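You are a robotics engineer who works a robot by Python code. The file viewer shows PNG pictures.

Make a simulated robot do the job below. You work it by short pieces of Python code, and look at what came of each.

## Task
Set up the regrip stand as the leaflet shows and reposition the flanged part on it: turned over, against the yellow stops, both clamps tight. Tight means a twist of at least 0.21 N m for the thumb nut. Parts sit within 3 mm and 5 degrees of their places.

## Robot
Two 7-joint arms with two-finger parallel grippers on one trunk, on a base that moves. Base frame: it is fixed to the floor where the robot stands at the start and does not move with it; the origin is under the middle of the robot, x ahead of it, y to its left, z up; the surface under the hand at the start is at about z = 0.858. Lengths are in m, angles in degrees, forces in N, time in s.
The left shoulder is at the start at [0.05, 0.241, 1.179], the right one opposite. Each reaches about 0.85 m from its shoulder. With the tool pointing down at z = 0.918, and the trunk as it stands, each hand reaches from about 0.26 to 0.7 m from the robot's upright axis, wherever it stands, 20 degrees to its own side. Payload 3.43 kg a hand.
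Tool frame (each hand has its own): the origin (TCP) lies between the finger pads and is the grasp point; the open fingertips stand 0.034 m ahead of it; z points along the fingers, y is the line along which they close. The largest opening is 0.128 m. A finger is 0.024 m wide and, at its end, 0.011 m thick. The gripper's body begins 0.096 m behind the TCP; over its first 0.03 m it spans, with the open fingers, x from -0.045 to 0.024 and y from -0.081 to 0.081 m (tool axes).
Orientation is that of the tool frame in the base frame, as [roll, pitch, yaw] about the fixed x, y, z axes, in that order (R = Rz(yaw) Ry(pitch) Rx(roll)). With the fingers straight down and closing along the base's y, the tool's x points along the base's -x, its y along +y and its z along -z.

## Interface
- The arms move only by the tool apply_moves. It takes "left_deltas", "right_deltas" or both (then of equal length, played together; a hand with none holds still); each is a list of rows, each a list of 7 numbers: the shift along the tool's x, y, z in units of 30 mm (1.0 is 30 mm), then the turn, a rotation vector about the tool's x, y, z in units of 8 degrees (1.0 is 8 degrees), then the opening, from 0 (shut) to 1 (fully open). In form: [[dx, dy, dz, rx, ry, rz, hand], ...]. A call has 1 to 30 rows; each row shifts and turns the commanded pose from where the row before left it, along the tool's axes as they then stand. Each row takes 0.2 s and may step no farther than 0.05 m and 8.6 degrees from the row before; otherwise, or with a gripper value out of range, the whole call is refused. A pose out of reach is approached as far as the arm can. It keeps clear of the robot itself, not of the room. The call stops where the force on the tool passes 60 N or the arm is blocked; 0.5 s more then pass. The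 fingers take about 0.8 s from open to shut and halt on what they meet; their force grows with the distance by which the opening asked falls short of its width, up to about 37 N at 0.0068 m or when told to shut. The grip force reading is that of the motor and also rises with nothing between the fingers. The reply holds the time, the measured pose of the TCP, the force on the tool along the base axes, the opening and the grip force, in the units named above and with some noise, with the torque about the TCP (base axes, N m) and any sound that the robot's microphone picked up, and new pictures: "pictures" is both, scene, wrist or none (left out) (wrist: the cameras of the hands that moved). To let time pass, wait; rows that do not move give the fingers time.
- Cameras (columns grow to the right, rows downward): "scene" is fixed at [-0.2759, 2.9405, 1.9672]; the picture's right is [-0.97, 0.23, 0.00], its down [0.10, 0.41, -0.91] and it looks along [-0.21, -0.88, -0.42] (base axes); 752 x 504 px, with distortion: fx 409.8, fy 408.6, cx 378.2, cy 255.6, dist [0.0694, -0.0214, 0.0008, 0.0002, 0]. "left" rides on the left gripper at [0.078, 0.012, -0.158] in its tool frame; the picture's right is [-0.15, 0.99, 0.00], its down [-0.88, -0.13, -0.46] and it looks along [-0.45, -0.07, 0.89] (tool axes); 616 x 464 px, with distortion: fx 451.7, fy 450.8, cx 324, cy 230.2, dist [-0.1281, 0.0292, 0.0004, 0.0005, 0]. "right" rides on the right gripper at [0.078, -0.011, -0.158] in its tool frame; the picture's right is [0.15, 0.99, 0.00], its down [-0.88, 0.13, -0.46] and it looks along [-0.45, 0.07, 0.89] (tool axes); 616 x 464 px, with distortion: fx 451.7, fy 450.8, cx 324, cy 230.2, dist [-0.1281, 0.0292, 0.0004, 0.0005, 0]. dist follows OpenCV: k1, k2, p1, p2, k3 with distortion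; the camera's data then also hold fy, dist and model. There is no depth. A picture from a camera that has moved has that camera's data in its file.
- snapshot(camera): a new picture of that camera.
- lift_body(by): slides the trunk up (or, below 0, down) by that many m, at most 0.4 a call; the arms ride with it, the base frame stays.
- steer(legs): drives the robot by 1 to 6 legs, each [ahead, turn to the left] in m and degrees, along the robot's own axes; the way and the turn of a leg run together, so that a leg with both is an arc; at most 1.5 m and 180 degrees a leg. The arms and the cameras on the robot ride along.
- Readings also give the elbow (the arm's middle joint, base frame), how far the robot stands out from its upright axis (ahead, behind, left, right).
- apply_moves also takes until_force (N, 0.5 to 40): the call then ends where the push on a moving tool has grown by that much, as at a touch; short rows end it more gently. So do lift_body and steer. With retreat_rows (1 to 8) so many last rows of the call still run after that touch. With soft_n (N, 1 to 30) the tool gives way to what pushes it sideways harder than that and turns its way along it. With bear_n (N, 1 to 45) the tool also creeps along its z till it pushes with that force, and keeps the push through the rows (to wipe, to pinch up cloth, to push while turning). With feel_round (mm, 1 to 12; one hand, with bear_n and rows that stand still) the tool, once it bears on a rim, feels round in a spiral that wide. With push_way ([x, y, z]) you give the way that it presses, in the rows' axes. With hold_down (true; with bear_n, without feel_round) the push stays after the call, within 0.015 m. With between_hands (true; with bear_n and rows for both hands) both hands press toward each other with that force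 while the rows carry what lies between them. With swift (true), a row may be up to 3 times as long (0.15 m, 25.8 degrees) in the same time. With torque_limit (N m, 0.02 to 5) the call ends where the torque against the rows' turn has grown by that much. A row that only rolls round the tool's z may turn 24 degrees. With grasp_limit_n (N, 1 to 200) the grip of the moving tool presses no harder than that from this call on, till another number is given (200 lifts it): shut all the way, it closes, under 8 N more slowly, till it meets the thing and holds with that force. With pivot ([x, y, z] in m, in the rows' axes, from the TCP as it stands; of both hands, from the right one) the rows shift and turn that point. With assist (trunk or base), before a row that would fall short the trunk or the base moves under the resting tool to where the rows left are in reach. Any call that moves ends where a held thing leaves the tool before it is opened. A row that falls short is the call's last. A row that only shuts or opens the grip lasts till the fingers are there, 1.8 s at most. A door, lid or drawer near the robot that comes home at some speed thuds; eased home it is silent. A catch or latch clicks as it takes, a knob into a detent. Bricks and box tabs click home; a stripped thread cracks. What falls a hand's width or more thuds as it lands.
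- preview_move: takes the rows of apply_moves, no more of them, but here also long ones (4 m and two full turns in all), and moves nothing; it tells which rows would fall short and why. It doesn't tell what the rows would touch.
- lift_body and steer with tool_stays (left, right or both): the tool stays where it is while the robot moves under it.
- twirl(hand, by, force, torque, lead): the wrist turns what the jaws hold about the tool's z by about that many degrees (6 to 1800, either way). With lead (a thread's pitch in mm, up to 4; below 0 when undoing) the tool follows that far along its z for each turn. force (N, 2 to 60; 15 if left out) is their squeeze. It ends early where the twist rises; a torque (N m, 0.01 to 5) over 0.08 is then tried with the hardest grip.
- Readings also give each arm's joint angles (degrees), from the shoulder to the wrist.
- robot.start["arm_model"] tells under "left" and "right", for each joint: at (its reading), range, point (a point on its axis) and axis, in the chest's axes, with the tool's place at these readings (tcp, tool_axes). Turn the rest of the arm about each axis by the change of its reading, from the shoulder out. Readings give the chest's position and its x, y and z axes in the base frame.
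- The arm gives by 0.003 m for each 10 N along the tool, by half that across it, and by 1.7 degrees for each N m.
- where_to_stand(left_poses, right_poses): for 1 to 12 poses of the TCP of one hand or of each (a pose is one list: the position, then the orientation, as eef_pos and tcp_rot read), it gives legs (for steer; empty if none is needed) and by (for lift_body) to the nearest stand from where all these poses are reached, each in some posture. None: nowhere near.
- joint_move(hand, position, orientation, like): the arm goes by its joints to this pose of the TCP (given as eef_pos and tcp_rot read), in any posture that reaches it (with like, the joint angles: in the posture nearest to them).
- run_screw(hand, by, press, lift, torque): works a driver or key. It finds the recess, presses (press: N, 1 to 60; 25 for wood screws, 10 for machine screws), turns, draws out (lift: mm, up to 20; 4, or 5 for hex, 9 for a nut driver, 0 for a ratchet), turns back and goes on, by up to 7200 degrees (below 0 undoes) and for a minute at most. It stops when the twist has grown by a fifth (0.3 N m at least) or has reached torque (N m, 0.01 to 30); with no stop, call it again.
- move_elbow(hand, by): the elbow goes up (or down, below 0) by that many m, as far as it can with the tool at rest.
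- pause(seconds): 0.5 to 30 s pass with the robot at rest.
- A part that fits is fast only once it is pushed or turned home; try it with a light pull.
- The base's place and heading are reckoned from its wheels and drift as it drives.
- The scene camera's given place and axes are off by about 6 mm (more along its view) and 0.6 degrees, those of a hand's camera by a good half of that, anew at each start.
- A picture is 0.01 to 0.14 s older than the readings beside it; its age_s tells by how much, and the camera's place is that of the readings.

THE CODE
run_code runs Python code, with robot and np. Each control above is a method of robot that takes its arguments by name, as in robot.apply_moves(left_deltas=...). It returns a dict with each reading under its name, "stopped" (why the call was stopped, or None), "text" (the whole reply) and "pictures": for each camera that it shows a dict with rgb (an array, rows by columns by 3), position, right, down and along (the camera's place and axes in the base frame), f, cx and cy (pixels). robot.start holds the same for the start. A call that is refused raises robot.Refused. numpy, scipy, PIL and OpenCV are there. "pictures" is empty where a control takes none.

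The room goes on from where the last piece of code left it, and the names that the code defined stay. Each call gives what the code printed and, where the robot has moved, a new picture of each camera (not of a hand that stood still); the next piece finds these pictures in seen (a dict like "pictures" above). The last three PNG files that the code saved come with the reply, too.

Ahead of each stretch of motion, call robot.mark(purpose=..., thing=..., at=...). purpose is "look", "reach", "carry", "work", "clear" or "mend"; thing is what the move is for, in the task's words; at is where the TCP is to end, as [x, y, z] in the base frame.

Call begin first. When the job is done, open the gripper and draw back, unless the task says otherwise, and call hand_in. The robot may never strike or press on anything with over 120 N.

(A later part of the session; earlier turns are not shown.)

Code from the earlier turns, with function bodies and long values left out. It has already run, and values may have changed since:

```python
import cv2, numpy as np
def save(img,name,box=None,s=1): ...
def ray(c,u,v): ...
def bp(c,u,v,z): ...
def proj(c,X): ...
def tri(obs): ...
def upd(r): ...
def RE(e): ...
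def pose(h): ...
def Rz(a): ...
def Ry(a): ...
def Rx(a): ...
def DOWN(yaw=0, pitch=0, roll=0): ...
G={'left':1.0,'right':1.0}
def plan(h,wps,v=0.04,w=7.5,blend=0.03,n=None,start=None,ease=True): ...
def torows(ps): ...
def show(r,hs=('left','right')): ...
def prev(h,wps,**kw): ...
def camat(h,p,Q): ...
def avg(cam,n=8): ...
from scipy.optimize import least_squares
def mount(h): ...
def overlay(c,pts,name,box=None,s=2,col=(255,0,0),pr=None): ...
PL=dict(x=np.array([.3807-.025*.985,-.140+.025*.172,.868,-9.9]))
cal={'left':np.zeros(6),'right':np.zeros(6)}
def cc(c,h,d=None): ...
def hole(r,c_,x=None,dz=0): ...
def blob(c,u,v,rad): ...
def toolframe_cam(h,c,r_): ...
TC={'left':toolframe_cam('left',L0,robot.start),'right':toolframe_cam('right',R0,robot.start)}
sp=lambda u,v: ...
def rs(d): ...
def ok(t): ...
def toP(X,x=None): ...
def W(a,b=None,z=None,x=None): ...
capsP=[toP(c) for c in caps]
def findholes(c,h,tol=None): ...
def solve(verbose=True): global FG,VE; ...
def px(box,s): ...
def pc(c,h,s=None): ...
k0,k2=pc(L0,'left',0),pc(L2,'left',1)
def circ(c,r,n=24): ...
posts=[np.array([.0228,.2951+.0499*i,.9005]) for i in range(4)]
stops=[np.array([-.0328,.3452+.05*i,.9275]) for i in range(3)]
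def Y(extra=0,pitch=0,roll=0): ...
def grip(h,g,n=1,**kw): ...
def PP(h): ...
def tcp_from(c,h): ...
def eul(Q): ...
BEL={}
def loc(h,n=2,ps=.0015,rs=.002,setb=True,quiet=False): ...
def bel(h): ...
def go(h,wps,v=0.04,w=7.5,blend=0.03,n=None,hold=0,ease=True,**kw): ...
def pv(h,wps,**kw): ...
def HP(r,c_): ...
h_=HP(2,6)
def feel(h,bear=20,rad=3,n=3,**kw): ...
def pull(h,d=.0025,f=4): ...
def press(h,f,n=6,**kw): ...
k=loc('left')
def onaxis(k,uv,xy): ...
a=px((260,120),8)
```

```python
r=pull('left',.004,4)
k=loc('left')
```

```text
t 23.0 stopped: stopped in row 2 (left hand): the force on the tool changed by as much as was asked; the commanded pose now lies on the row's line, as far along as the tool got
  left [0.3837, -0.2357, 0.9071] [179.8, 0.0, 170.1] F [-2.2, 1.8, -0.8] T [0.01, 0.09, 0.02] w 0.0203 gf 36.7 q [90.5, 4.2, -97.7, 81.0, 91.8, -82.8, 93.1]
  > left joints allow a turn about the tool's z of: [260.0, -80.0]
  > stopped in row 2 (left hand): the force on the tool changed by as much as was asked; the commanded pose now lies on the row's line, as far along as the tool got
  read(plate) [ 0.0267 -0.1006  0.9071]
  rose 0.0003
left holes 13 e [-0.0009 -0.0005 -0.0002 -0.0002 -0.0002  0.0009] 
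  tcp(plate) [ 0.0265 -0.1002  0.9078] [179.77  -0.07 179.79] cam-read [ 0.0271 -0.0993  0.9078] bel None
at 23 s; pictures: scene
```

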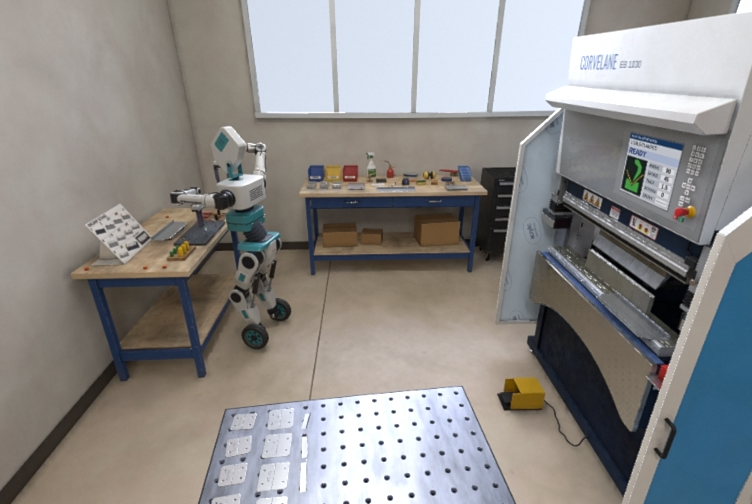

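```python
r=pull('left',.0025,4)
k=loc('left')
```

```text
t 24.2 stopped: None
  left [0.3833, -0.2349, 0.9082] [179.8, 0.1, 170.1] F [-1.3, 0.5, 0.1] T [0.01, 0.08, 0.04] w 0.0203 gf 36.9 q [90.7, 4.3, -97.6, 81.3, 91.7, -82.9, 93.4]
  > left joints allow a turn about the tool's z of: [260.0, -80.0]
  read(plate) [ 0.0261 -0.0999  0.9082]
  rose 0.0011
left holes 13 e [-0.0019 -0.0014  0.     -0.0007 -0.0003 -0.0006] 
  tcp(plate) [ 0.0264 -0.1002  0.9094] [179.8    0.01 179.82] cam-read [ 0.0278 -0.0984  0.91  ] bel [ 0.0265 -0.1002  0.9103]
at 24 s; pictures: scene
```

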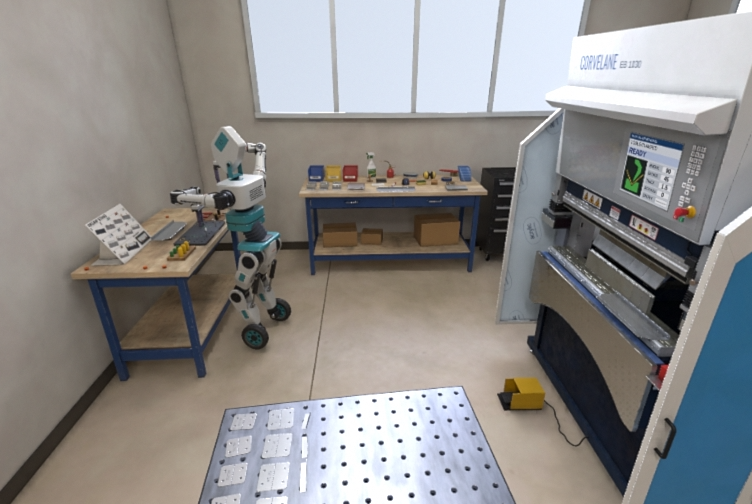

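```python
OP=.036/.128
def release(h,g,n=2):
    return grip(h,g,1)
p0,Q0=bel('left')
r=go('left',[(p0+[0,0,-.003],None,None)],n=1,ease=False)
robot.mark(purpose='clear',thing='green post',at=(p0+[0,0,.06]).tolist())
release('left',OP)
def fetch(h,P_,zg,ztr,thing,Q=None,g=None,zup=None):
    p0,Q0=bel(h);t=W(P_[0],P_[1],zg)
    robot.mark(purpose='reach',thing=thing,at=t.tolist())
    ps=plan(h,[(np.r_[p0[:2],zup or ztr],None,None),(np.r_[t[:2],ztr],Y() if Q is None else Q,g),(t+[0,0,.022],None,None)],blend=.03,start=bel(h))
    ps+= [(t+[0,0,d],ps[-1][1],ps[-1][2]) for d in(.011,.003,0)]
    return run(h,ps)
def run(h,ps,hold=0,**kw):
    rows=torows(ps);rows+=[[0,0,0,0,0,0,rows[-1][6]]]*hold
    r=upd(robot.apply_moves(**{h+'_deltas':rows},**kw));G[h]=rows[-1][6];show(r,(h,))
    if r['stopped'] or 'short' in r['text'] or 'bear_n' in kw or 'soft_n' in kw: BEL.pop(h,None)
    else: BEL[h]=ps[-1][:2]
    print('  read(plate)',PP(h));return r
r=fetch('left',posts[1],.9135,.98,'green post')
k=loc('left',setb=False)
overlay(k,sum([circ(q,.011) for q in posts[1:]],[]),'a.png',(240,100,616,260),4)
```

```text
t 24.7 stopped: None
  left [0.3839, -0.2347, 0.9055] [179.8, 0.1, 170.1] F [-1.3, 0.0, 0.9] T [0.02, 0.02, 0.0] w 0.0203 gf 36.8 q [90.5, 4.3, -97.7, 81.3, 91.6, -82.7, 93.4]
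  > left joints allow a turn about the tool's z of: [260.0, -80.0]
  read(plate) [ 0.0267 -0.0996  0.9055]
t 25.5 stopped: None
  left [0.3823, -0.2347, 0.9058] [179.8, 0.1, 170.1] F [-1.1, -0.3, -0.1] T [0.0, 0.01, 0.04] w 0.0363 gf 0.0 q [90.4, 4.3, -97.7, 81.3, 91.5, -82.6, 93.4]
  > left joints allow a turn about the tool's z of: [260.0, -80.0]
t 29.6 stopped: None
  left [0.4548, 0.2026, 0.9136] [179.8, 0.1, 170.1] F [0.4, 0.7, 0.3] T [0.0, -0.02, 0.03] w 0.0363 gf 0.1 q [90.1, 90.3, -96.2, 127.9, 86.1, -85.3, 54.3]
  > left joints allow a turn about the tool's z of: [220.0, -110.0]
  read(plate) [0.0224 0.3434 0.9136]
left holes 2 e [0. 0. 0. 0. 0. 0.] 
  tcp(plate) [0.0235 0.3461 0.9152] [179.81  -0.04 179.83] cam-read [0.0235 0.3461 0.9152] bel [0.0228 0.345  0.9135]
at 30 s; pictures: scene, left, a.png
```

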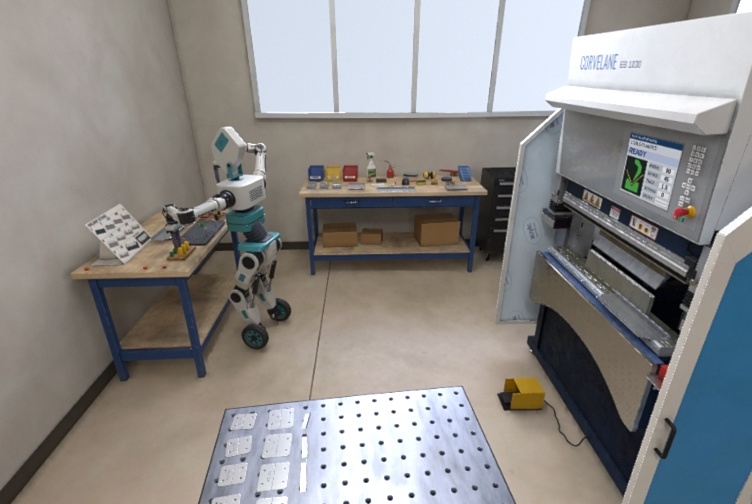

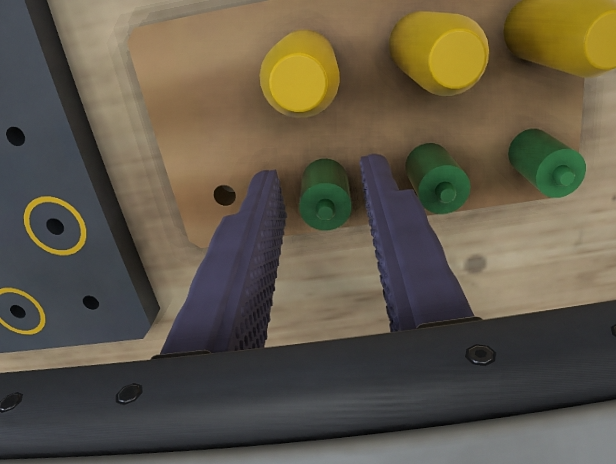

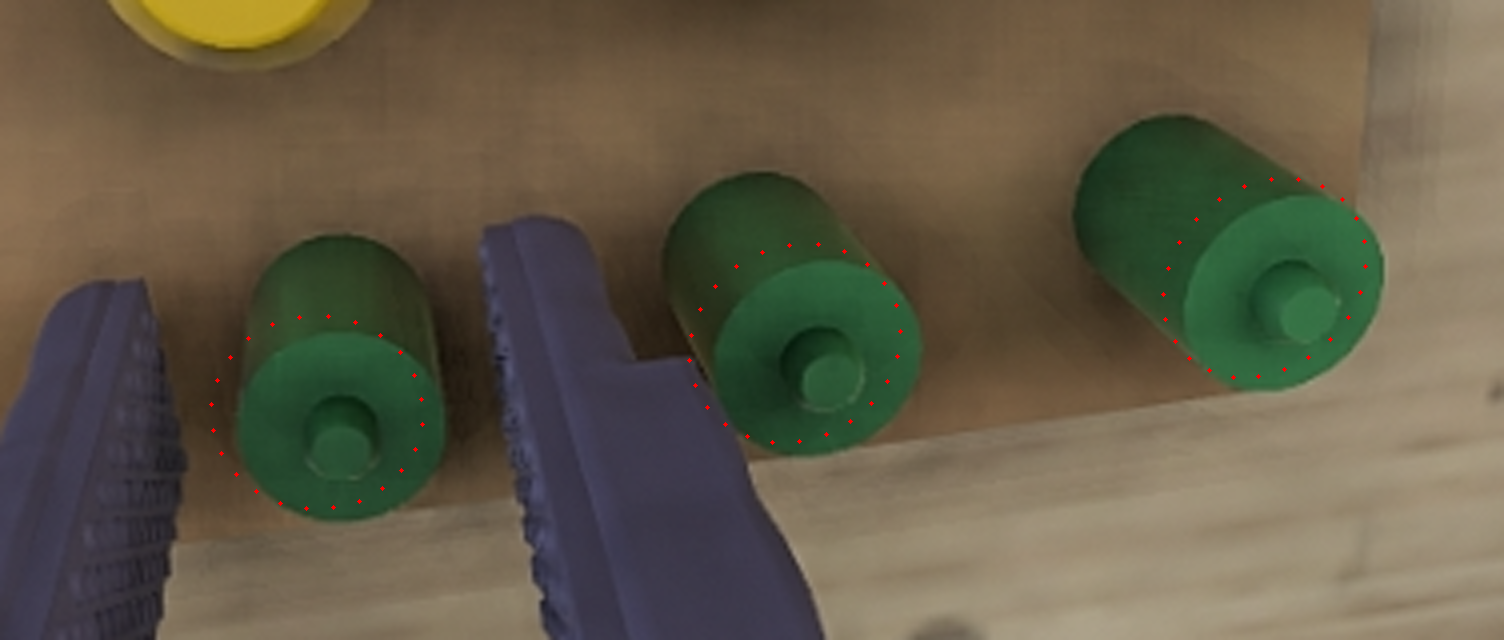

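```python
from scipy.ndimage import map_coordinates,gaussian_filter
def fitcirc(k,c0,r,ang=(0,360),free_r=False,span=4,it=3,N=48,sig=.7):
    "fit a level circle (fixed z) to the picture's edges; ang: plate-frame angles that are seen"
    img=[gaussian_filter(k['rgb'][:,:,i].astype(float),sig) for i in range(3)];c=np.array(c0,float)
    th=np.radians(np.linspace(ang[0],ang[1],N,endpoint=False));U=np.stack([np.cos(th),np.sin(th),0*th],1)
    for i in range(it):
        uv=proj(k,c+r*U);tg=proj(k,c+r*U+1e-4*np.cross([0,0,1],U))-uv;n=np.stack([tg[:,1],-tg[:,0]],1);n/=np.linalg.norm(n,axis=1)[:,None]
        s=np.arange(-span,span+.01,.125);pts=uv[:,None]+s[None,:,None]*n[:,None]
        g=np.sqrt(sum(np.gradient(map_coordinates(im,[pts[...,1],pts[...,0]],order=3,mode='nearest'),axis=1)**2 for im in img))
        j=g.argmax(1);good=(j>0)&(j<len(s)-1);E=pts[np.arange(N),j][good];n_=n[good];Ug=U[good]
        f=lambda x:((proj(k,np.r_[x[:2],c[2]]+(x[2] if free_r else r)*Ug)-E)*n_).sum(1)
        so=least_squares(f,np.r_[c[:2],r],x_scale=.001,loss='cauchy',f_scale=.4);c[:2]=so.x[:2]
        if free_r:r=so.x[2]
        span=max(2,span*.6)
    return c,r,float(np.median(np.abs(so.fun))),int(good.sum())
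def carry(h,P_,zend,ztr,thing,zfin,Q=None,zup=None,blend=.03):
    p0,Q0=bel(h);t=W(P_[0],P_[1],zend)
    robot.mark(purpose='carry',thing=thing,at=[t[0],t[1],zfin])
    ps=[(p0,Q0,G[h]),(p0+[0,0,.007],Q0,G[h])]
    ps=ps[:1]+plan(h,[(np.r_[p0[:2],zup or ztr],None,None),(np.r_[t[:2],ztr],Y() if Q is None else Q,None),(t+[0,0,.008],None,None)],blend=blend,start=(ps[1][0],Q0))
    ps+=[(t+[0,0,d],ps[-1][1],ps[-1][2]) for d in(.002,0)]
    return run(h,ps)
def inhand(k,depth,r,**kw):
    c0=k['tcp']+k['Q']@[0,0,depth];c,r_,e,n=fitcirc(k,c0,r,**kw);o=c-k['tcp']
    print('held centre',c,'r',round(r_,4),'err',round(e,2),n,'offset from tcp',o);return c,o
grip('left',0)
h_=HP(1,6)
r=carry('left',h_,.932,.98,'green post',.9135)
k=loc('left')
c,o=inhand(k,.0134,.011,ang=(-70,70),span=5)
overlay(k,circ(c,.011),'a.png',(260,120,390,250),6)
```

```text
t 30.6 stopped: None
  left [0.4548, 0.2028, 0.9136] [179.8, 0.1, 170.1] F [-0.7, -0.1, -0.1] T [0.0, 0.02, 0.04] w 0.0207 gf 37.2 q [90.1, 90.3, -96.2, 127.9, 86.1, -85.3, 54.3]
  > left joints allow a turn about the tool's z of: [220.0, -110.0]
t 34.4 stopped: None
  left [0.3323, -0.2277, 0.9324] [179.9, 0.1, 170.1] F [0.0, -0.5, -0.4] T [0.01, -0.01, -0.02] w 0.0207 gf 36.8 q [94.2, 3.5, -96.5, 90.4, 94.1, -83.9, 102.9]
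  > left joints allow a turn about the tool's z of: [270.0, -70.0]
  read(plate) [-0.0254 -0.1015  0.9324]
left holes 14 e [-0.0017 -0.0007 -0.0006 -0.0007 -0.0011 -0.0018] 
  tcp(plate) [-0.025  -0.1014  0.9329] [179.72   0.06 179.86] cam-read [-0.0239 -0.0996  0.9327] bel [-0.025 -0.1    0.932]
held centre [-0.0243 -0.1013  0.9195] r 0.011 err 0.16 48 offset from tcp [ 0.0007  0.0001 -0.0134]
at 34 s; pictures: scene, left, a.png
```

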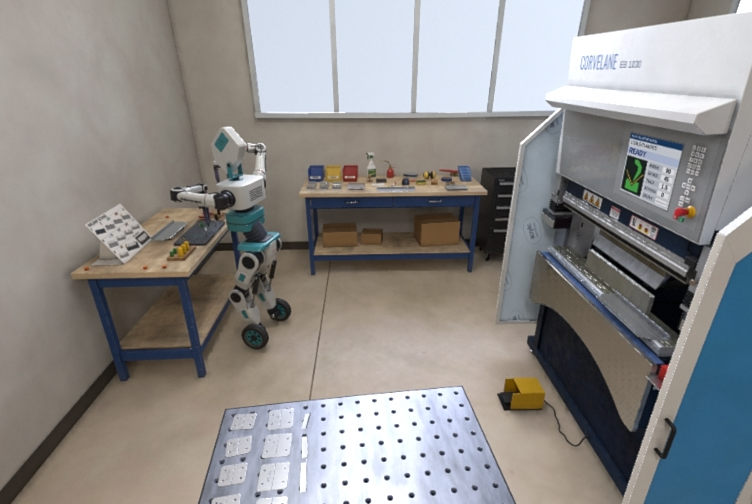

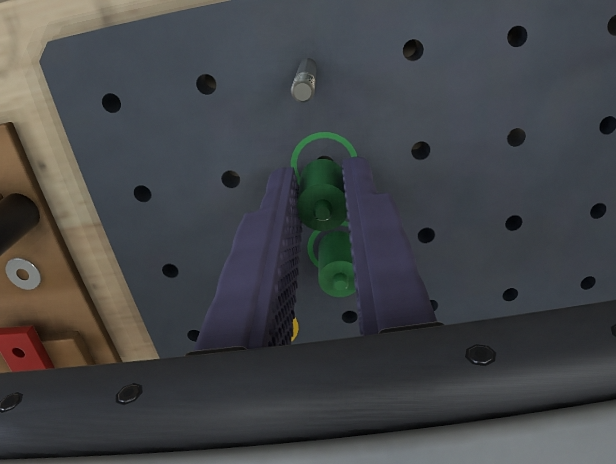

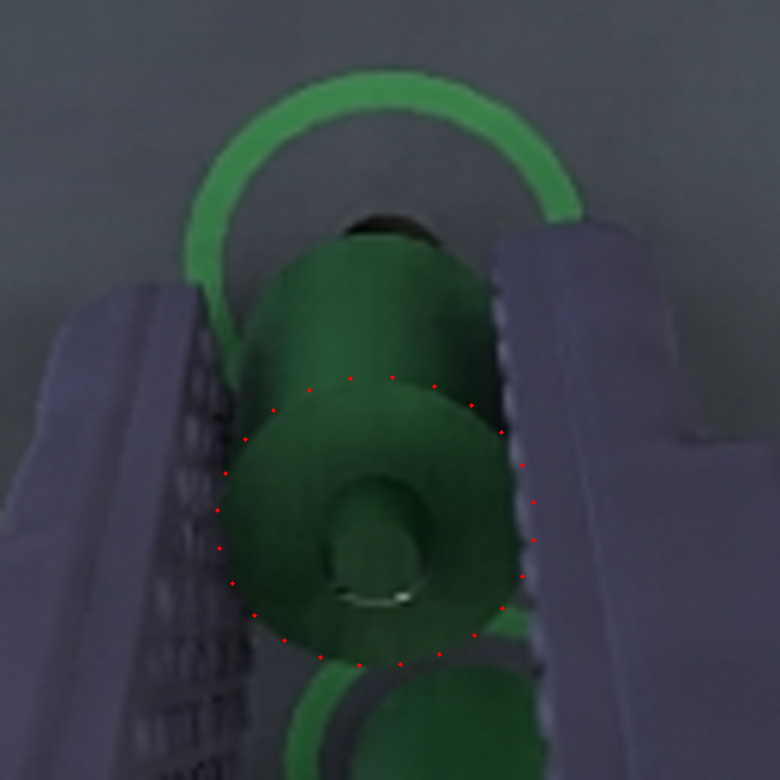

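```python
def insert(h,tgt,o,zc,zs,Q=None,f=8,bear=12,rad=3,step=.005):
    "tgt: plate xy; o: held offset; zc: tcp height of first contact; zs: seated height"
    x,y=tgt[0]-o[0],tgt[1]-o[1];Q=bel(h)[1] if Q is None else Q
    p0,Q0=bel(h);g=G[h]
    ps=[(p0,Q0,g),(W(x,y,zc+.003),Q,g),(W(x,y,zc+.001),Q,g)]
    n=int(np.ceil((zc+.001-zs+.003)/step))
    ps+=[(W(x,y,z),Q,g) for z in np.linspace(zc+.001,zs-.003,n+1)[1:]]
    r=run(h,ps,until_force=f)
    if PP(h)[2]>zs+.0025:
        r=feel(h,bear,rad)
    return r
r=insert('left',h_,o,.9275,.9135)
k=loc('left');c,o=inhand(k,k['tcp'][2]-.9003,.011,ang=(-70,70),span=5)
```

```text
t 35.8 stopped: stopped in row 4 (left hand): the force on the tool changed by as much as was asked; the commanded pose now lies on the row's line, as far along as the tool got
  left [0.3334, -0.2271, 0.9282] [179.9, 0.1, 170.1] F [0.3, 0.9, 0.4] T [0.02, -0.02, 0.01] w 0.0207 gf 37.1 q [93.6, 3.7, -96.6, 90.6, 93.5, -83.7, 103.0]
  > left joints allow a turn about the tool's z of: [270.0, -70.0]
  > stopped in row 4 (left hand): the force on the tool changed by as much as was asked; the commanded pose now lies on the row's line, as far along as the tool got
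  read(plate) [-0.0244 -0.1007  0.9282]
t 40.5 stopped: stopped in row 3 (left hand): it sank and bears again, or is held from two sides; the commanded pose is now the measured one
  left [0.3324, -0.2258, 0.9137] [179.9, 0.2, 170.1] F [-1.2, 0.7, 0.6] T [0.06, 0.05, 0.02] w 0.0207 gf 36.7 q [92.0, 3.6, -97.4, 90.7, 91.7, -82.9, 103.4]
  > left joints allow a turn about the tool's z of: [270.0, -70.0]
  > the left tool went since the first touch: [-0.0015, 0.0, -0.0139]
  > stopped in row 3 (left hand): it sank and bears again, or is held from two sides; the commanded pose is now the measured one
  read(plate) [-0.0256 -0.0996  0.9137]
left holes 11 e [-0.001  -0.0006  0.0005 -0.0012  0.     -0.0001] 
  tcp(plate) [-0.0264 -0.1002  0.9148] [179.89   0.09 179.83] cam-read [-0.0261 -0.0992  0.9154] bel None
held centre [-0.025  -0.1002  0.9003] r 0.011 err 0.12 48 offset from tcp [ 0.0013 -0.     -0.0145]
at 40 s; pictures: scene, left
```

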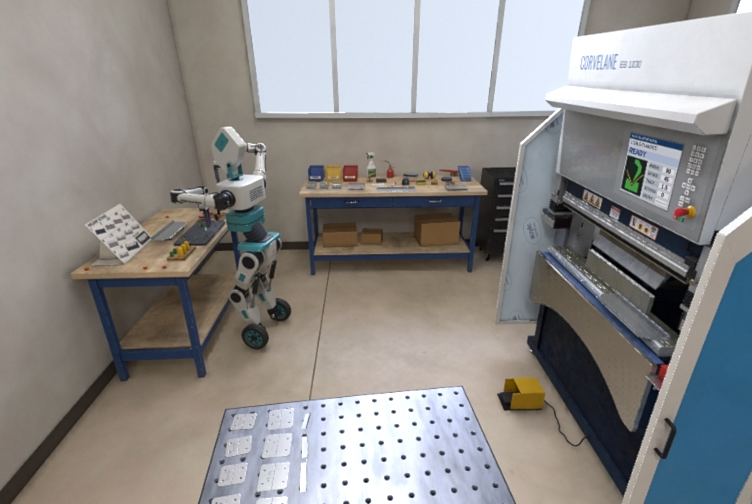

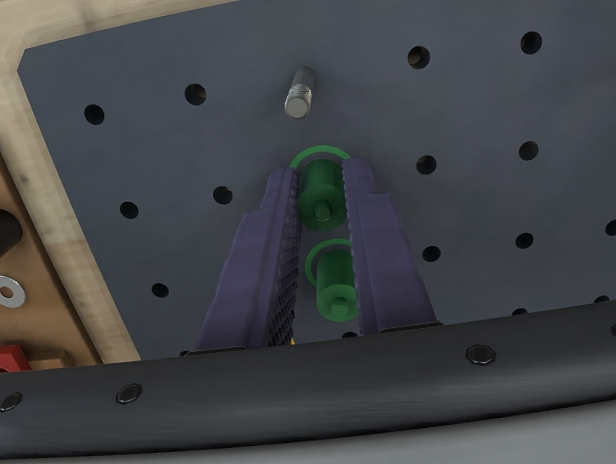

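```python
def loc2(h,marks,n=2,ps=.0015,rs=.0015,setb=True):
    "as loc, with level circles (centre, radius) as further landmarks"
    k=loc(h,n,setb=False,quiet=True);c=k['raw'];X=[hole(a[0],a[1]) for a in k['f_']];U=[a[2:4] for a in k['f_']]
    for m,r_ in marks:
        uv=proj(k,np.array(circ(m,r_)))
        if uv.min()<6 or uv[:,0].max()>610:continue
        cf,_,er,ng=fitcirc(k,m,r_,span=7,it=4)
        if er<.35 and ng>36:X.append(W(m));U.append(proj(k,cf)[0])
    X=np.array(X);U=np.array(U)
    s=least_squares(lambda e:np.r_[((proj(cc(c,h,cal[h]+e),X)-U)/.5).ravel(),e/np.r_[[ps]*3,[rs]*3]],np.zeros(6),x_scale=.001,loss='soft_l1',f_scale=1.5);e=s.x
    k=cc(c,h,cal[h]+e);T=cc(TC[h],h)
    M=np.stack([k['right'],k['down'],k['along']],1)@np.stack([T['right'],T['down'],T['along']],1).T;p=k['position']-M@T['position']
    print(h,'marks',len(X),'res',(s.fun[:-6]*.5).round(1),'\n  tcp(plate)',toP(p),eul(Rz(-PL['x'][3])@M).round(2),'cam-read',toP(tcp_from(c,h)[0]),'bel',toP(bel(h)[0]))
    if setb:BEL[h]=(p,M)
    x=PL['x'];R_=Rz(-x[3]);k['position']=R_@(k['position']-[x[0],x[1],0])
    for n_ in('right','down','along'):k[n_]=R_@k[n_]
    k['raw']=c;k['tcp']=toP(p);k['Q']=R_@M;return k
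def letgo(h,g,thing):
    robot.mark(purpose='clear',thing=thing,at=(bel(h)[0]+[0,0,.06]).tolist());grip(h,g)
letgo('left',OP,'green post')
r=fetch('left',posts[2]+[0,.0008,0],.9135,.98,'green post')
k=loc2('left',[(q,.011) for q in posts[2:]]+[(q,.0085) for q in stops],setb=False)
overlay(k,sum([circ(q,.011) for q in posts[2:]]+[circ(q,.0085) for q in stops],[]),'a.png',(120,0,520,260),3)
```

```text
t 41.0 stopped: None
  left [0.3325, -0.2258, 0.9138] [179.9, 0.2, 170.1] F [0.9, -0.3, -0.4] T [0.04, 0.01, 0.01] w 0.0366 gf 0.0 q [92.0, 3.6, -97.3, 90.7, 91.7, -82.9, 103.4]
  > left joints allow a turn about the tool's z of: [270.0, -70.0]
t 45.3 stopped: None
  left [0.4636, 0.2544, 0.9126] [179.9, 0.1, 170.1] F [-0.4, 0.8, -0.5] T [-0.01, -0.02, 0.02] w 0.0366 gf 0.0 q [88.2, 98.0, -94.2, 124.8, 86.6, -84.9, 43.4]
  > left joints allow a turn about the tool's z of: [210.0, -120.0]
  read(plate) [0.0223 0.3959 0.9126]
left marks 2 res [ 0.   0.1 -0.1 -0.1] 
  tcp(plate) [0.0213 0.3955 0.9133] [179.8    0.07 179.78] cam-read [0.0231 0.3972 0.9145] bel [0.0228 0.3957 0.9135]
at 45 s; pictures: scene, left, a.png
```

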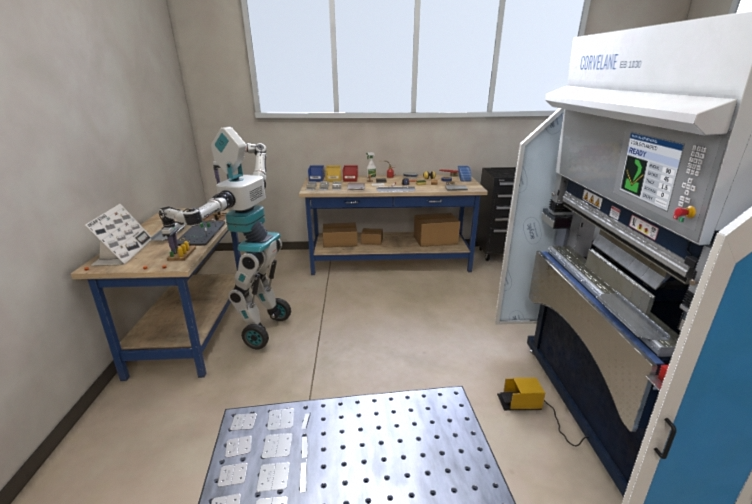

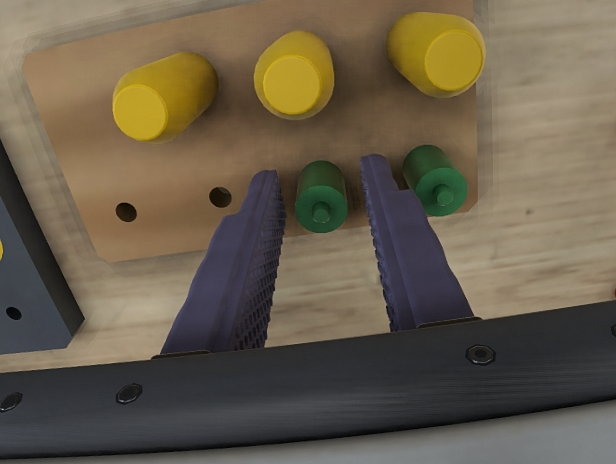

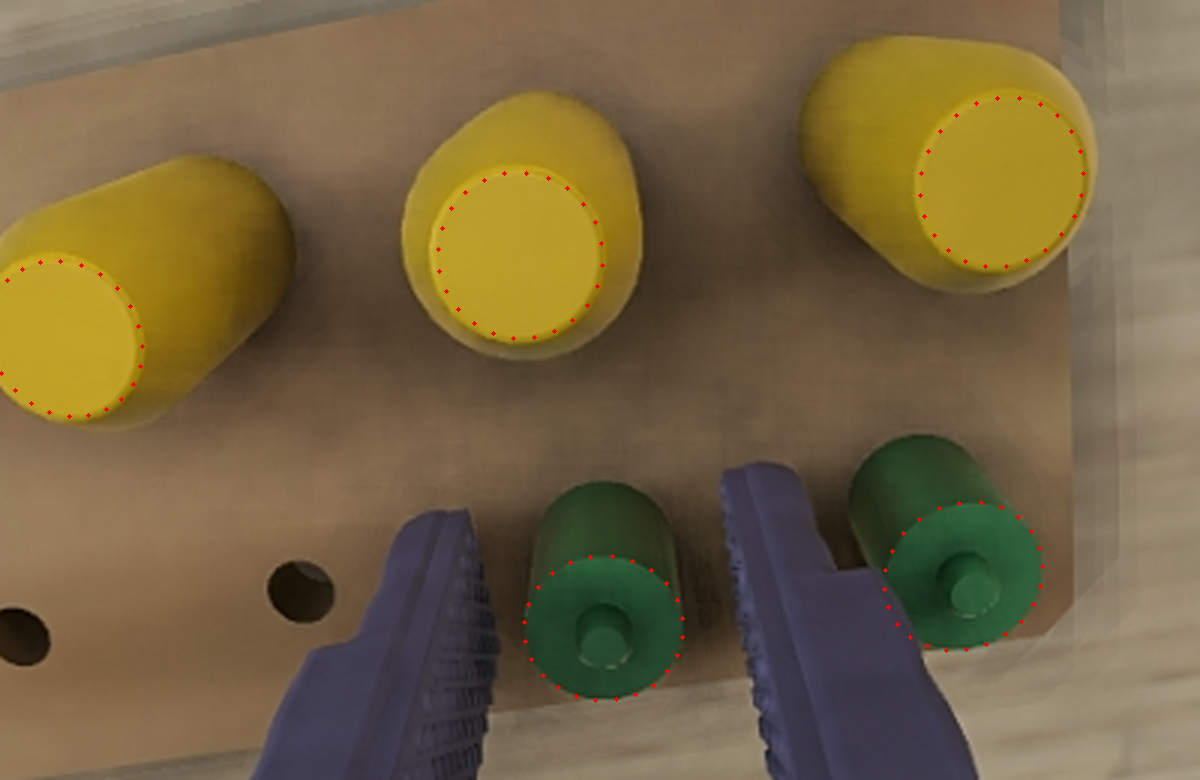

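```python
dep=k['tcp'][2]-.9003;zg=k['tcp'][2]
grip('left',0)
h_=HP(2,2)
r=carry('left',h_+[-.0012,.0008,0],.932,.975,'green post',.9135)
k=loc('left');c,o=inhand(k,dep,.011,ang=(-70,70),span=5)
assert np.hypot(*(c-h_)[:2])<.004
r=insert('left',h_,o,zg+.014,zg)
k=loc('left');c,o=inhand(k,k['tcp'][2]-.9003,.011,ang=(-70,70),span=5)
```

```text
t 46.3 stopped: None
  left [0.4636, 0.2545, 0.9124] [179.9, 0.1, 170.1] F [-0.2, 0.2, 0.0] T [0.01, 0.03, 0.0] w 0.0204 gf 36.9 q [88.2, 98.0, -94.2, 124.8, 86.6, -84.9, 43.4]
  > left joints allow a turn about the tool's z of: [210.0, -120.0]
t 49.4 stopped: None
  left [0.4152, -0.0384, 0.931] [179.9, 0.1, 170.1] F [0.6, -0.4, 1.1] T [0.01, 0.03, 0.01] w 0.0205 gf 36.4 q [93.2, 41.9, -96.2, 117.5, 90.1, -85.4, 91.9]
  > left joints allow a turn about the tool's z of: [260.0, -80.0]
  read(plate) [0.0243 0.0991 0.931 ]
left holes 17 e [-0.0004 -0.0003  0.0002 -0.0014 -0.0009 -0.0003] 
  tcp(plate) [0.0238 0.0984 0.9317] [179.83   0.1  179.87] cam-read [0.0239 0.099  0.932 ] bel [0.0238 0.1008 0.932 ]
held centre [0.0253 0.0984 0.9187] r 0.011 err 0.1 47 offset from tcp [ 0.0015 -0.     -0.013 ]
t 50.9 stopped: stopped in row 5 (left hand): the force on the tool changed by as much as was asked; the commanded pose now lies on the row's line, as far along as the tool got
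  left [0.4137, -0.0365, 0.9256] [179.9, 0.2, 170.1] F [0.0, 0.1, -0.2] T [-0.02, 0.0, -0.02] w 0.0205 gf 37.5 q [92.5, 42.5, -96.4, 118.0, 89.2, -85.0, 91.9]
  > left joints allow a turn about the tool's z of: [260.0, -80.0]
  > stopped in row 5 (left hand): the force on the tool changed by as much as was asked; the commanded pose now lies on the row's line, as far along as the tool got
  read(plate) [0.0225 0.1008 0.9256]
t 54.9 stopped: stopped in row 3 (left hand): it sank and bears again, or is held from two sides; the commanded pose is now the measured one
  left [0.4145, -0.0375, 0.9126] [180.0, 0.1, 170.1] F [-1.0, 0.2, -0.3] T [0.0, 0.07, 0.0] w 0.0205 gf 36.7 q [90.6, 42.2, -96.9, 117.4, 87.2, -84.0, 91.8]
  > left joints allow a turn about the tool's z of: [260.0, -80.0]
  > the left tool went since the first touch: [0.001, -0.0017, -0.0139]
  > stopped in row 3 (left hand): it sank and bears again, or is held from two sides; the commanded pose is now the measured one
  read(plate) [0.0234 0.0999 0.9126]
left holes 15 e [-0.0016 -0.0006 -0.001  -0.0007  0.0001 -0.0009] 
  tcp(plate) [0.0238 0.1    0.9127] [179.96   0.09 179.8 ] cam-read [0.0249 0.1014 0.912 ] bel None
held centre [0.025  0.0999 0.9003] r 0.011 err 0.11 47 offset from tcp [ 0.0012 -0.     -0.0124]
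at 55 s; pictures: scene, left
```

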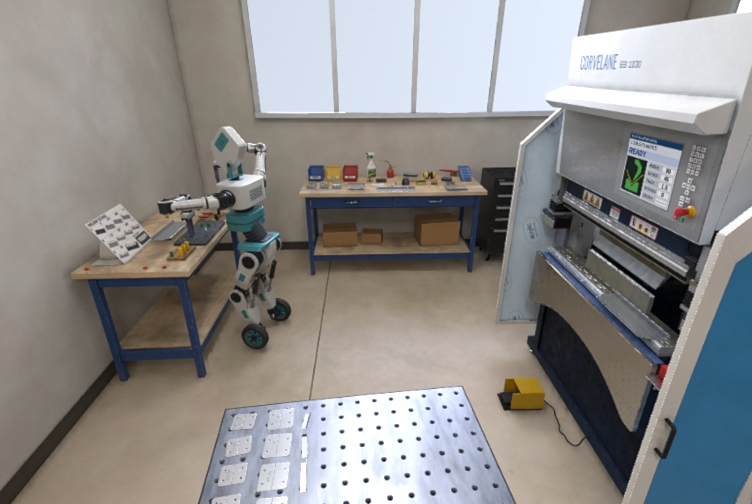

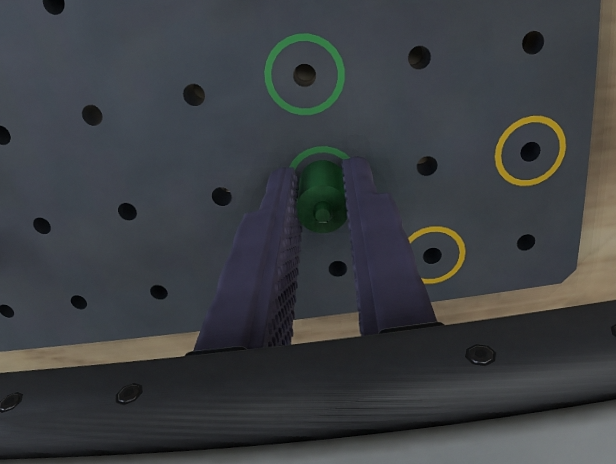

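```python
letgo('left',OP,'green post')
r=fetch('left',posts[3]+[.001,0,0],.9135,.975,'green post')
k=loc2('left',[(q,.011) for q in posts[3:]]+[(q,.009) for q in stops],setb=False);K4=k
overlay(k,sum([circ(q,.011) for q in posts[3:]+capsP[:2]]+[circ(q,.009) for q in stops],[]),'a.png',None,2)
```

```text
t 55.6 stopped: None
  left [0.4146, -0.0376, 0.9127] [180.0, 0.1, 170.1] F [-0.7, -0.2, 0.5] T [-0.01, -0.01, 0.02] w 0.0364 gf 0.0 q [90.5, 42.1, -96.9, 117.4, 87.2, -84.0, 91.8]
  > left joints allow a turn about the tool's z of: [260.0, -80.0]
t 59.2 stopped: None
  left [0.4735, 0.3043, 0.9129] [180.0, 0.1, 170.1] F [-0.4, 0.2, 0.6] T [-0.02, 0.03, -0.03] w 0.0364 gf 0.1 q [89.1, 103.6, -95.0, 119.8, 87.2, -84.8, 32.8]
  > left joints allow a turn about the tool's z of: [200.0, -140.0]
  read(plate) [0.0236 0.4468 0.9129]
left marks 1 res [-0.1 -0. ] 
  tcp(plate) [0.0231 0.4457 0.9131] [179.91  -0.02 179.68] cam-read [0.0235 0.447  0.9132] bel [0.0238 0.4448 0.9135]
at 59 s; pictures: scene, left, a.png
```

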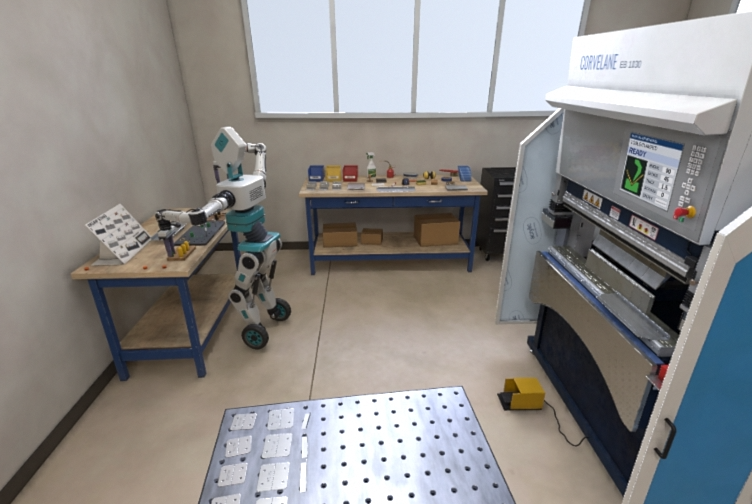

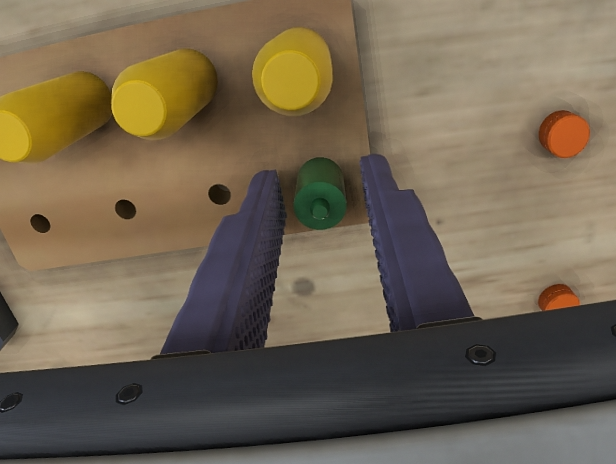

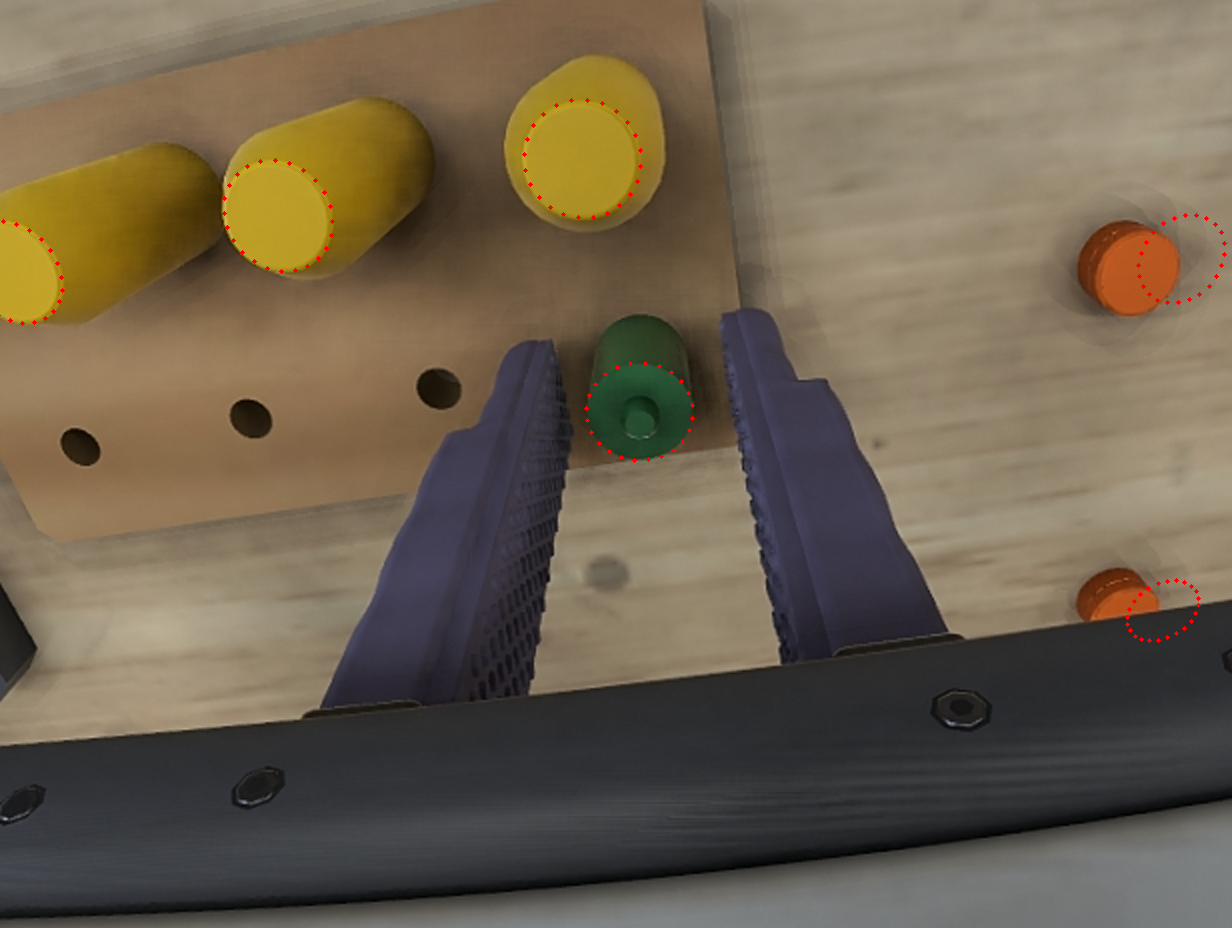

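```python
def insert(h,tgt,o,zc,Q=None,bear=12,rad=3):
    x,y=tgt[0]-o[0],tgt[1]-o[1];p0,Q0=bel(h);Q=Q0 if Q is None else Q;g=G[h];t=W(x,y,zc+.0012)
    run(h,[(p0,Q0,g),(t+[0,0,.0008],Q,g),(t,Q,g)])
    return feel(h,bear,rad)
dep=k['tcp'][2]-.9003;zg=k['tcp'][2]
grip('left',0)
h_=HP(1,2)
r=carry('left',h_+[0,.001,0],.932,.985,'green post',.9135)
k=loc('left');c,o=inhand(k,dep,.011,ang=(-70,70),span=5)
assert np.hypot(*(c-h_)[:2])<.004
r=insert('left',h_,o,zg+.014)
k=loc('left');c,o=inhand(k,k['tcp'][2]-.9003,.011,ang=(-70,70),span=5);K5=k
save(K4['rgb'],'a.png',(520,95,610,175),12)
```

```text
t 60.0 stopped: None
  left [0.4743, 0.3036, 0.9145] [180.0, 0.1, 170.1] F [-0.1, -0.2, 0.1] T [0.0, 0.01, 0.0] w 0.0204 gf 37.3 q [89.1, 103.6, -94.8, 119.8, 87.3, -84.9, 32.8]
  > left joints allow a turn about the tool's z of: [200.0, -140.0]
t 63.6 stopped: None
  left [0.3679, -0.0271, 0.9296] [180.0, 0.1, 170.1] F [-0.7, 0.1, -1.1] T [0.0, 0.0, 0.02] w 0.0204 gf 37.3 q [93.9, 41.8, -96.2, 126.6, 90.1, -85.5, 101.1]
  > left joints allow a turn about the tool's z of: [270.0, -70.0]
  read(plate) [-0.0243  0.1023  0.9296]
left holes 17 e [-0.0007 -0.0003 -0.0001 -0.0013  0.0016 -0.0019] 
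  tcp(plate) [-0.0243  0.1     0.9315] [179.97   0.09 179.81] cam-read [-0.0241  0.1004  0.9315] bel [-0.025  0.101  0.932]
held centre [-0.0251  0.1001  0.9187] r 0.011 err 0.13 46 offset from tcp [-0.0008  0.0001 -0.0128]
t 64.5 stopped: None
  left [0.3682, -0.027, 0.9269] [179.9, 0.1, 170.1] F [1.1, -0.3, 0.7] T [-0.03, -0.01, 0.01] w 0.0204 gf 36.9 q [93.4, 41.8, -96.5, 126.6, 89.5, -85.2, 101.2]
  > left joints allow a turn about the tool's z of: [270.0, -70.0]
  read(plate) [-0.024   0.1024  0.9269]
t 74.5 stopped: stopped in row 3 (left hand): it sank and bears again, or is held from two sides; the commanded pose is now the measured one
  left [0.3666, -0.029, 0.9144] [178.1, 0.9, 170.8] F [-0.2, 2.7, 0.5] T [0.1, -0.05, -0.02] w 0.0204 gf 37.3 q [91.4, 39.7, -97.0, 126.0, 86.9, -86.4, 103.5]
  > left joints allow a turn about the tool's z of: [270.0, -70.0]
  > the left tool went since the first touch: [-0.0012, -0.0017, 0.0003]
  > stopped in row 3 (left hand): it sank and bears again, or is held from two sides; the commanded pose is now the measured one
  read(plate) [-0.0252  0.1002  0.9144]
left holes 13 e [-0.0013 -0.0012 -0.0006 -0.0008 -0.0003 -0.0006] 
  tcp(plate) [-0.0259  0.0982  0.9148] [ 178.08    0.84 -179.61] cam-read [-0.0245  0.0994  0.9148] bel None
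held centre [-0.0255  0.0988  0.9003] r 0.011 err 0.12 46 offset from tcp [ 0.0004  0.0006 -0.0145]
at 75 s; pictures: scene, left, a.png
```

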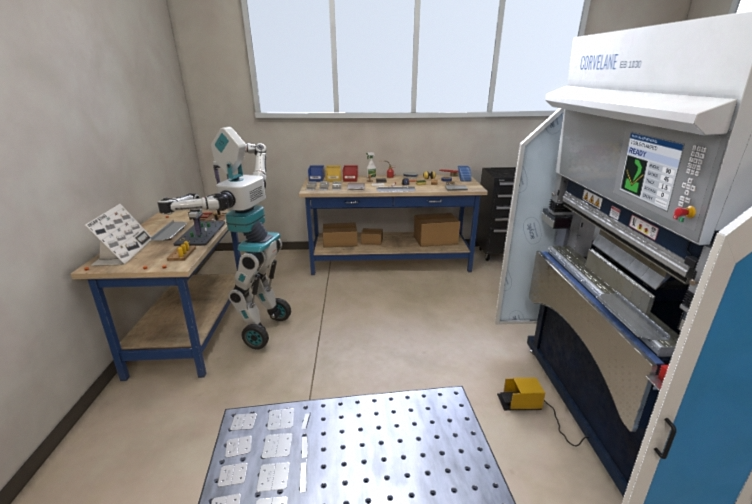

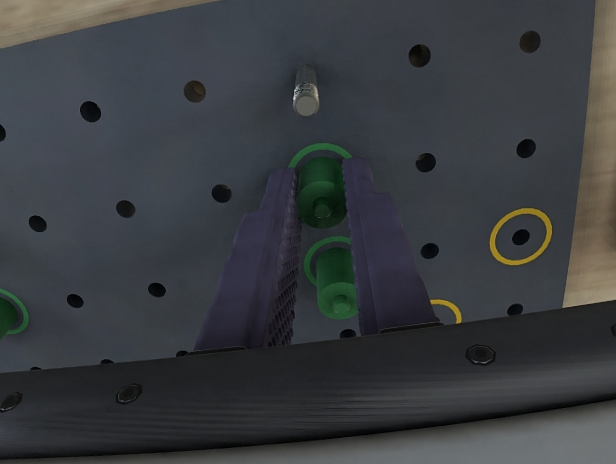

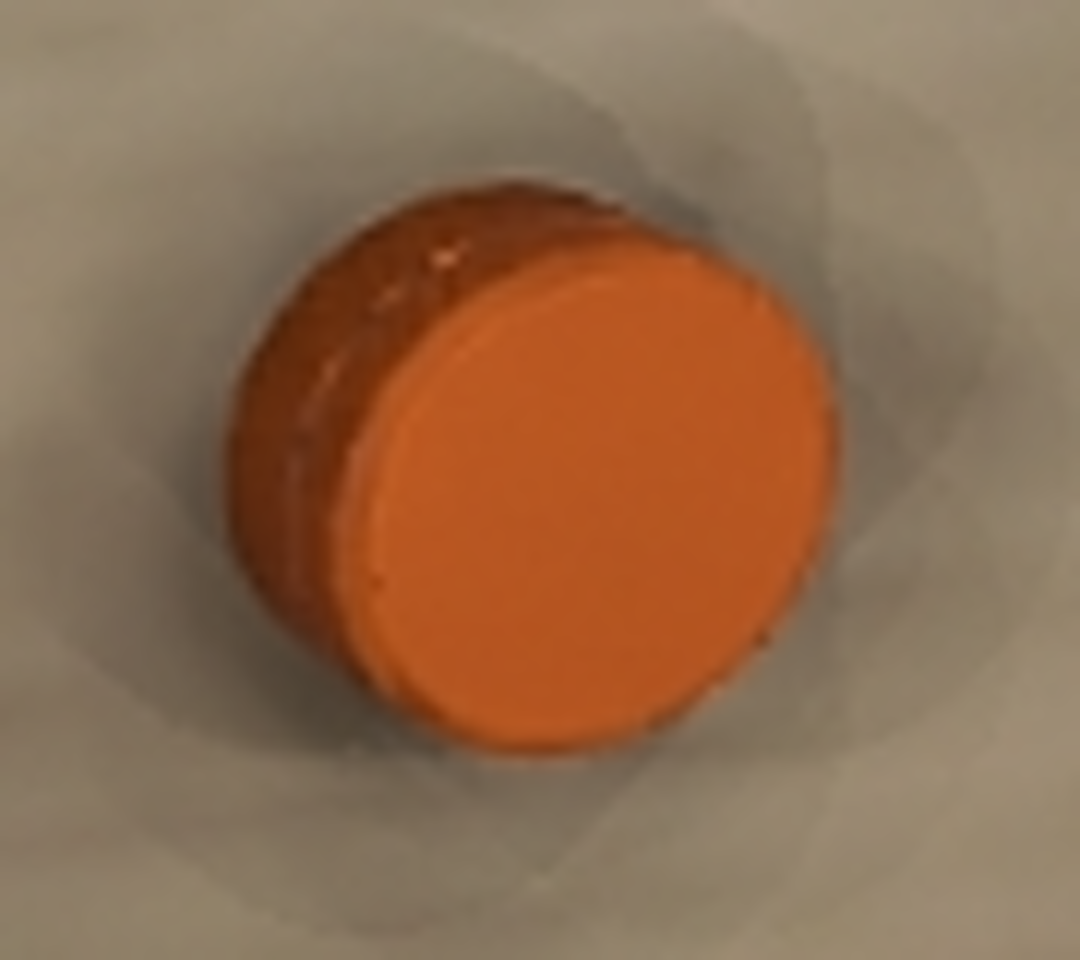

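```python
def dark(k,u,v,R=16):
    g=gaussian_filter(k['rgb'].astype(float).mean(2),1)
    for i in range(3):
        iu,iv=int(round(u)),int(round(v));w=g[iv-R:iv+R+1,iu-R:iu+R+1];yy,xx=np.mgrid[-R:R+1,-R:R+1]
        bg=np.median(w[np.hypot(xx,yy)>R*.85]);m=np.clip((bg-w)/(bg-w.min())*2-.7,0,1)*(np.hypot(xx,yy)<R)
        u,v=iu+(m*xx).sum()/m.sum(),iv+(m*yy).sum()/m.sum()
    return u,v
obs=[(K4,*dark(K4,303,287)),(k2,*dark(k2,506,190,13)),(k0,*dark(k0,541,161,9))]
print(tri(obs))
a=px((520,95),12)
for z in(.858,.860,.862,.864):
    c,r_,e,n=fitcirc(K4,bp(K4,*a(590,495),z),.0112,free_r=True);print(z,c,r_,e,n)
c,r_,e,n=fitcirc(K4,bp(K4,*a(590,495),.862),.0112,free_r=True)
for z in(.850,.852,.854):
    print(z,fitcirc(K4,[c[0],c[1],z],r_,ang=(170,300),span=3))
```

```text
(array([0.0958, 0.423 , 0.8498]), [array([0.2, 0.4]), array([-0.3, -0.3]), array([ 0.1, -0. ])])
0.858 [0.0233 0.57   0.858 ] 0.011015354907244677 0.019626738394889306 45
0.86 [0.0226 0.569  0.86  ] 0.01091098312443242 0.015008962999323971 45
0.862 [0.0219 0.5679 0.862 ] 0.010807788552221741 0.02176514711551922 45
0.864 [0.0212 0.5668 0.864 ] 0.010701999353577863 0.09938637024738838 45
0.85 (array([0.0223, 0.5685, 0.85  ]), np.float64(0.010807788552221741), 0.122780332918631, 48)
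0.852 (array([0.0217, 0.5676, 0.852 ]), np.float64(0.010807788552221741), 0.0911519199340565, 48)
0.854 (array([0.0211, 0.5667, 0.854 ]), np.float64(0.010807788552221741), 0.11512215187379338, 48)
at 75 s; pictures: none, as the robot has not moved
```

```python
capsP[0]=np.array([.0226,.569,.860])
capsP[1]=bp(K4,562,304,.860);print(capsP[1])
letgo('left',OP,'green post')
r=fetch('left',capsP[0],.886,.985,'orange cap')
k=loc('left',setb=False);print(fitcirc(k,capsP[0],.011,free_r=True,span=7))
overlay(k,circ(capsP[0],.011)+circ(capsP[1],.011),'a.png',(220,100,460,360),4)
```

```text
[0.1267 0.5744 0.86  ]
t 75.3 stopped: None
  left [0.3646, -0.0315, 0.9143] [178.7, 0.8, 170.6] F [-0.1, -0.1, 0.0] T [-0.01, 0.01, 0.0] w 0.0364 gf 0.1 q [91.4, 40.0, -96.9, 126.2, 86.7, -86.0, 103.4]
  > left joints allow a turn about the tool's z of: [270.0, -70.0]
t 79.5 stopped: None
  left [0.4929, 0.4249, 0.8842] [-179.8, 0.0, 170.4] F [-1.2, -0.3, 7.6] T [0.22, 0.08, 0.04] w 0.0364 gf 0.0 q [94.2, 109.9, -102.8, 101.2, 87.2, -81.5, 8.4]
  > left joints allow a turn about the tool's z of: [180.0, -160.0]
  read(plate) [0.0223 0.5689 0.8842]
left holes 0 e [0. 0. 0. 0. 0. 0.] 
  tcp(plate) [0.0249 0.5705 0.885 ] [-179.84   -0.09 -179.81] cam-read [0.0249 0.5705 0.885 ] bel [0.0226 0.569  0.886 ]
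(array([0.0232, 0.5705, 0.86  ]), np.float64(0.012582622450440221), 0.47004158116171707, 31)
at 80 s; pictures: scene, left, a.png
```

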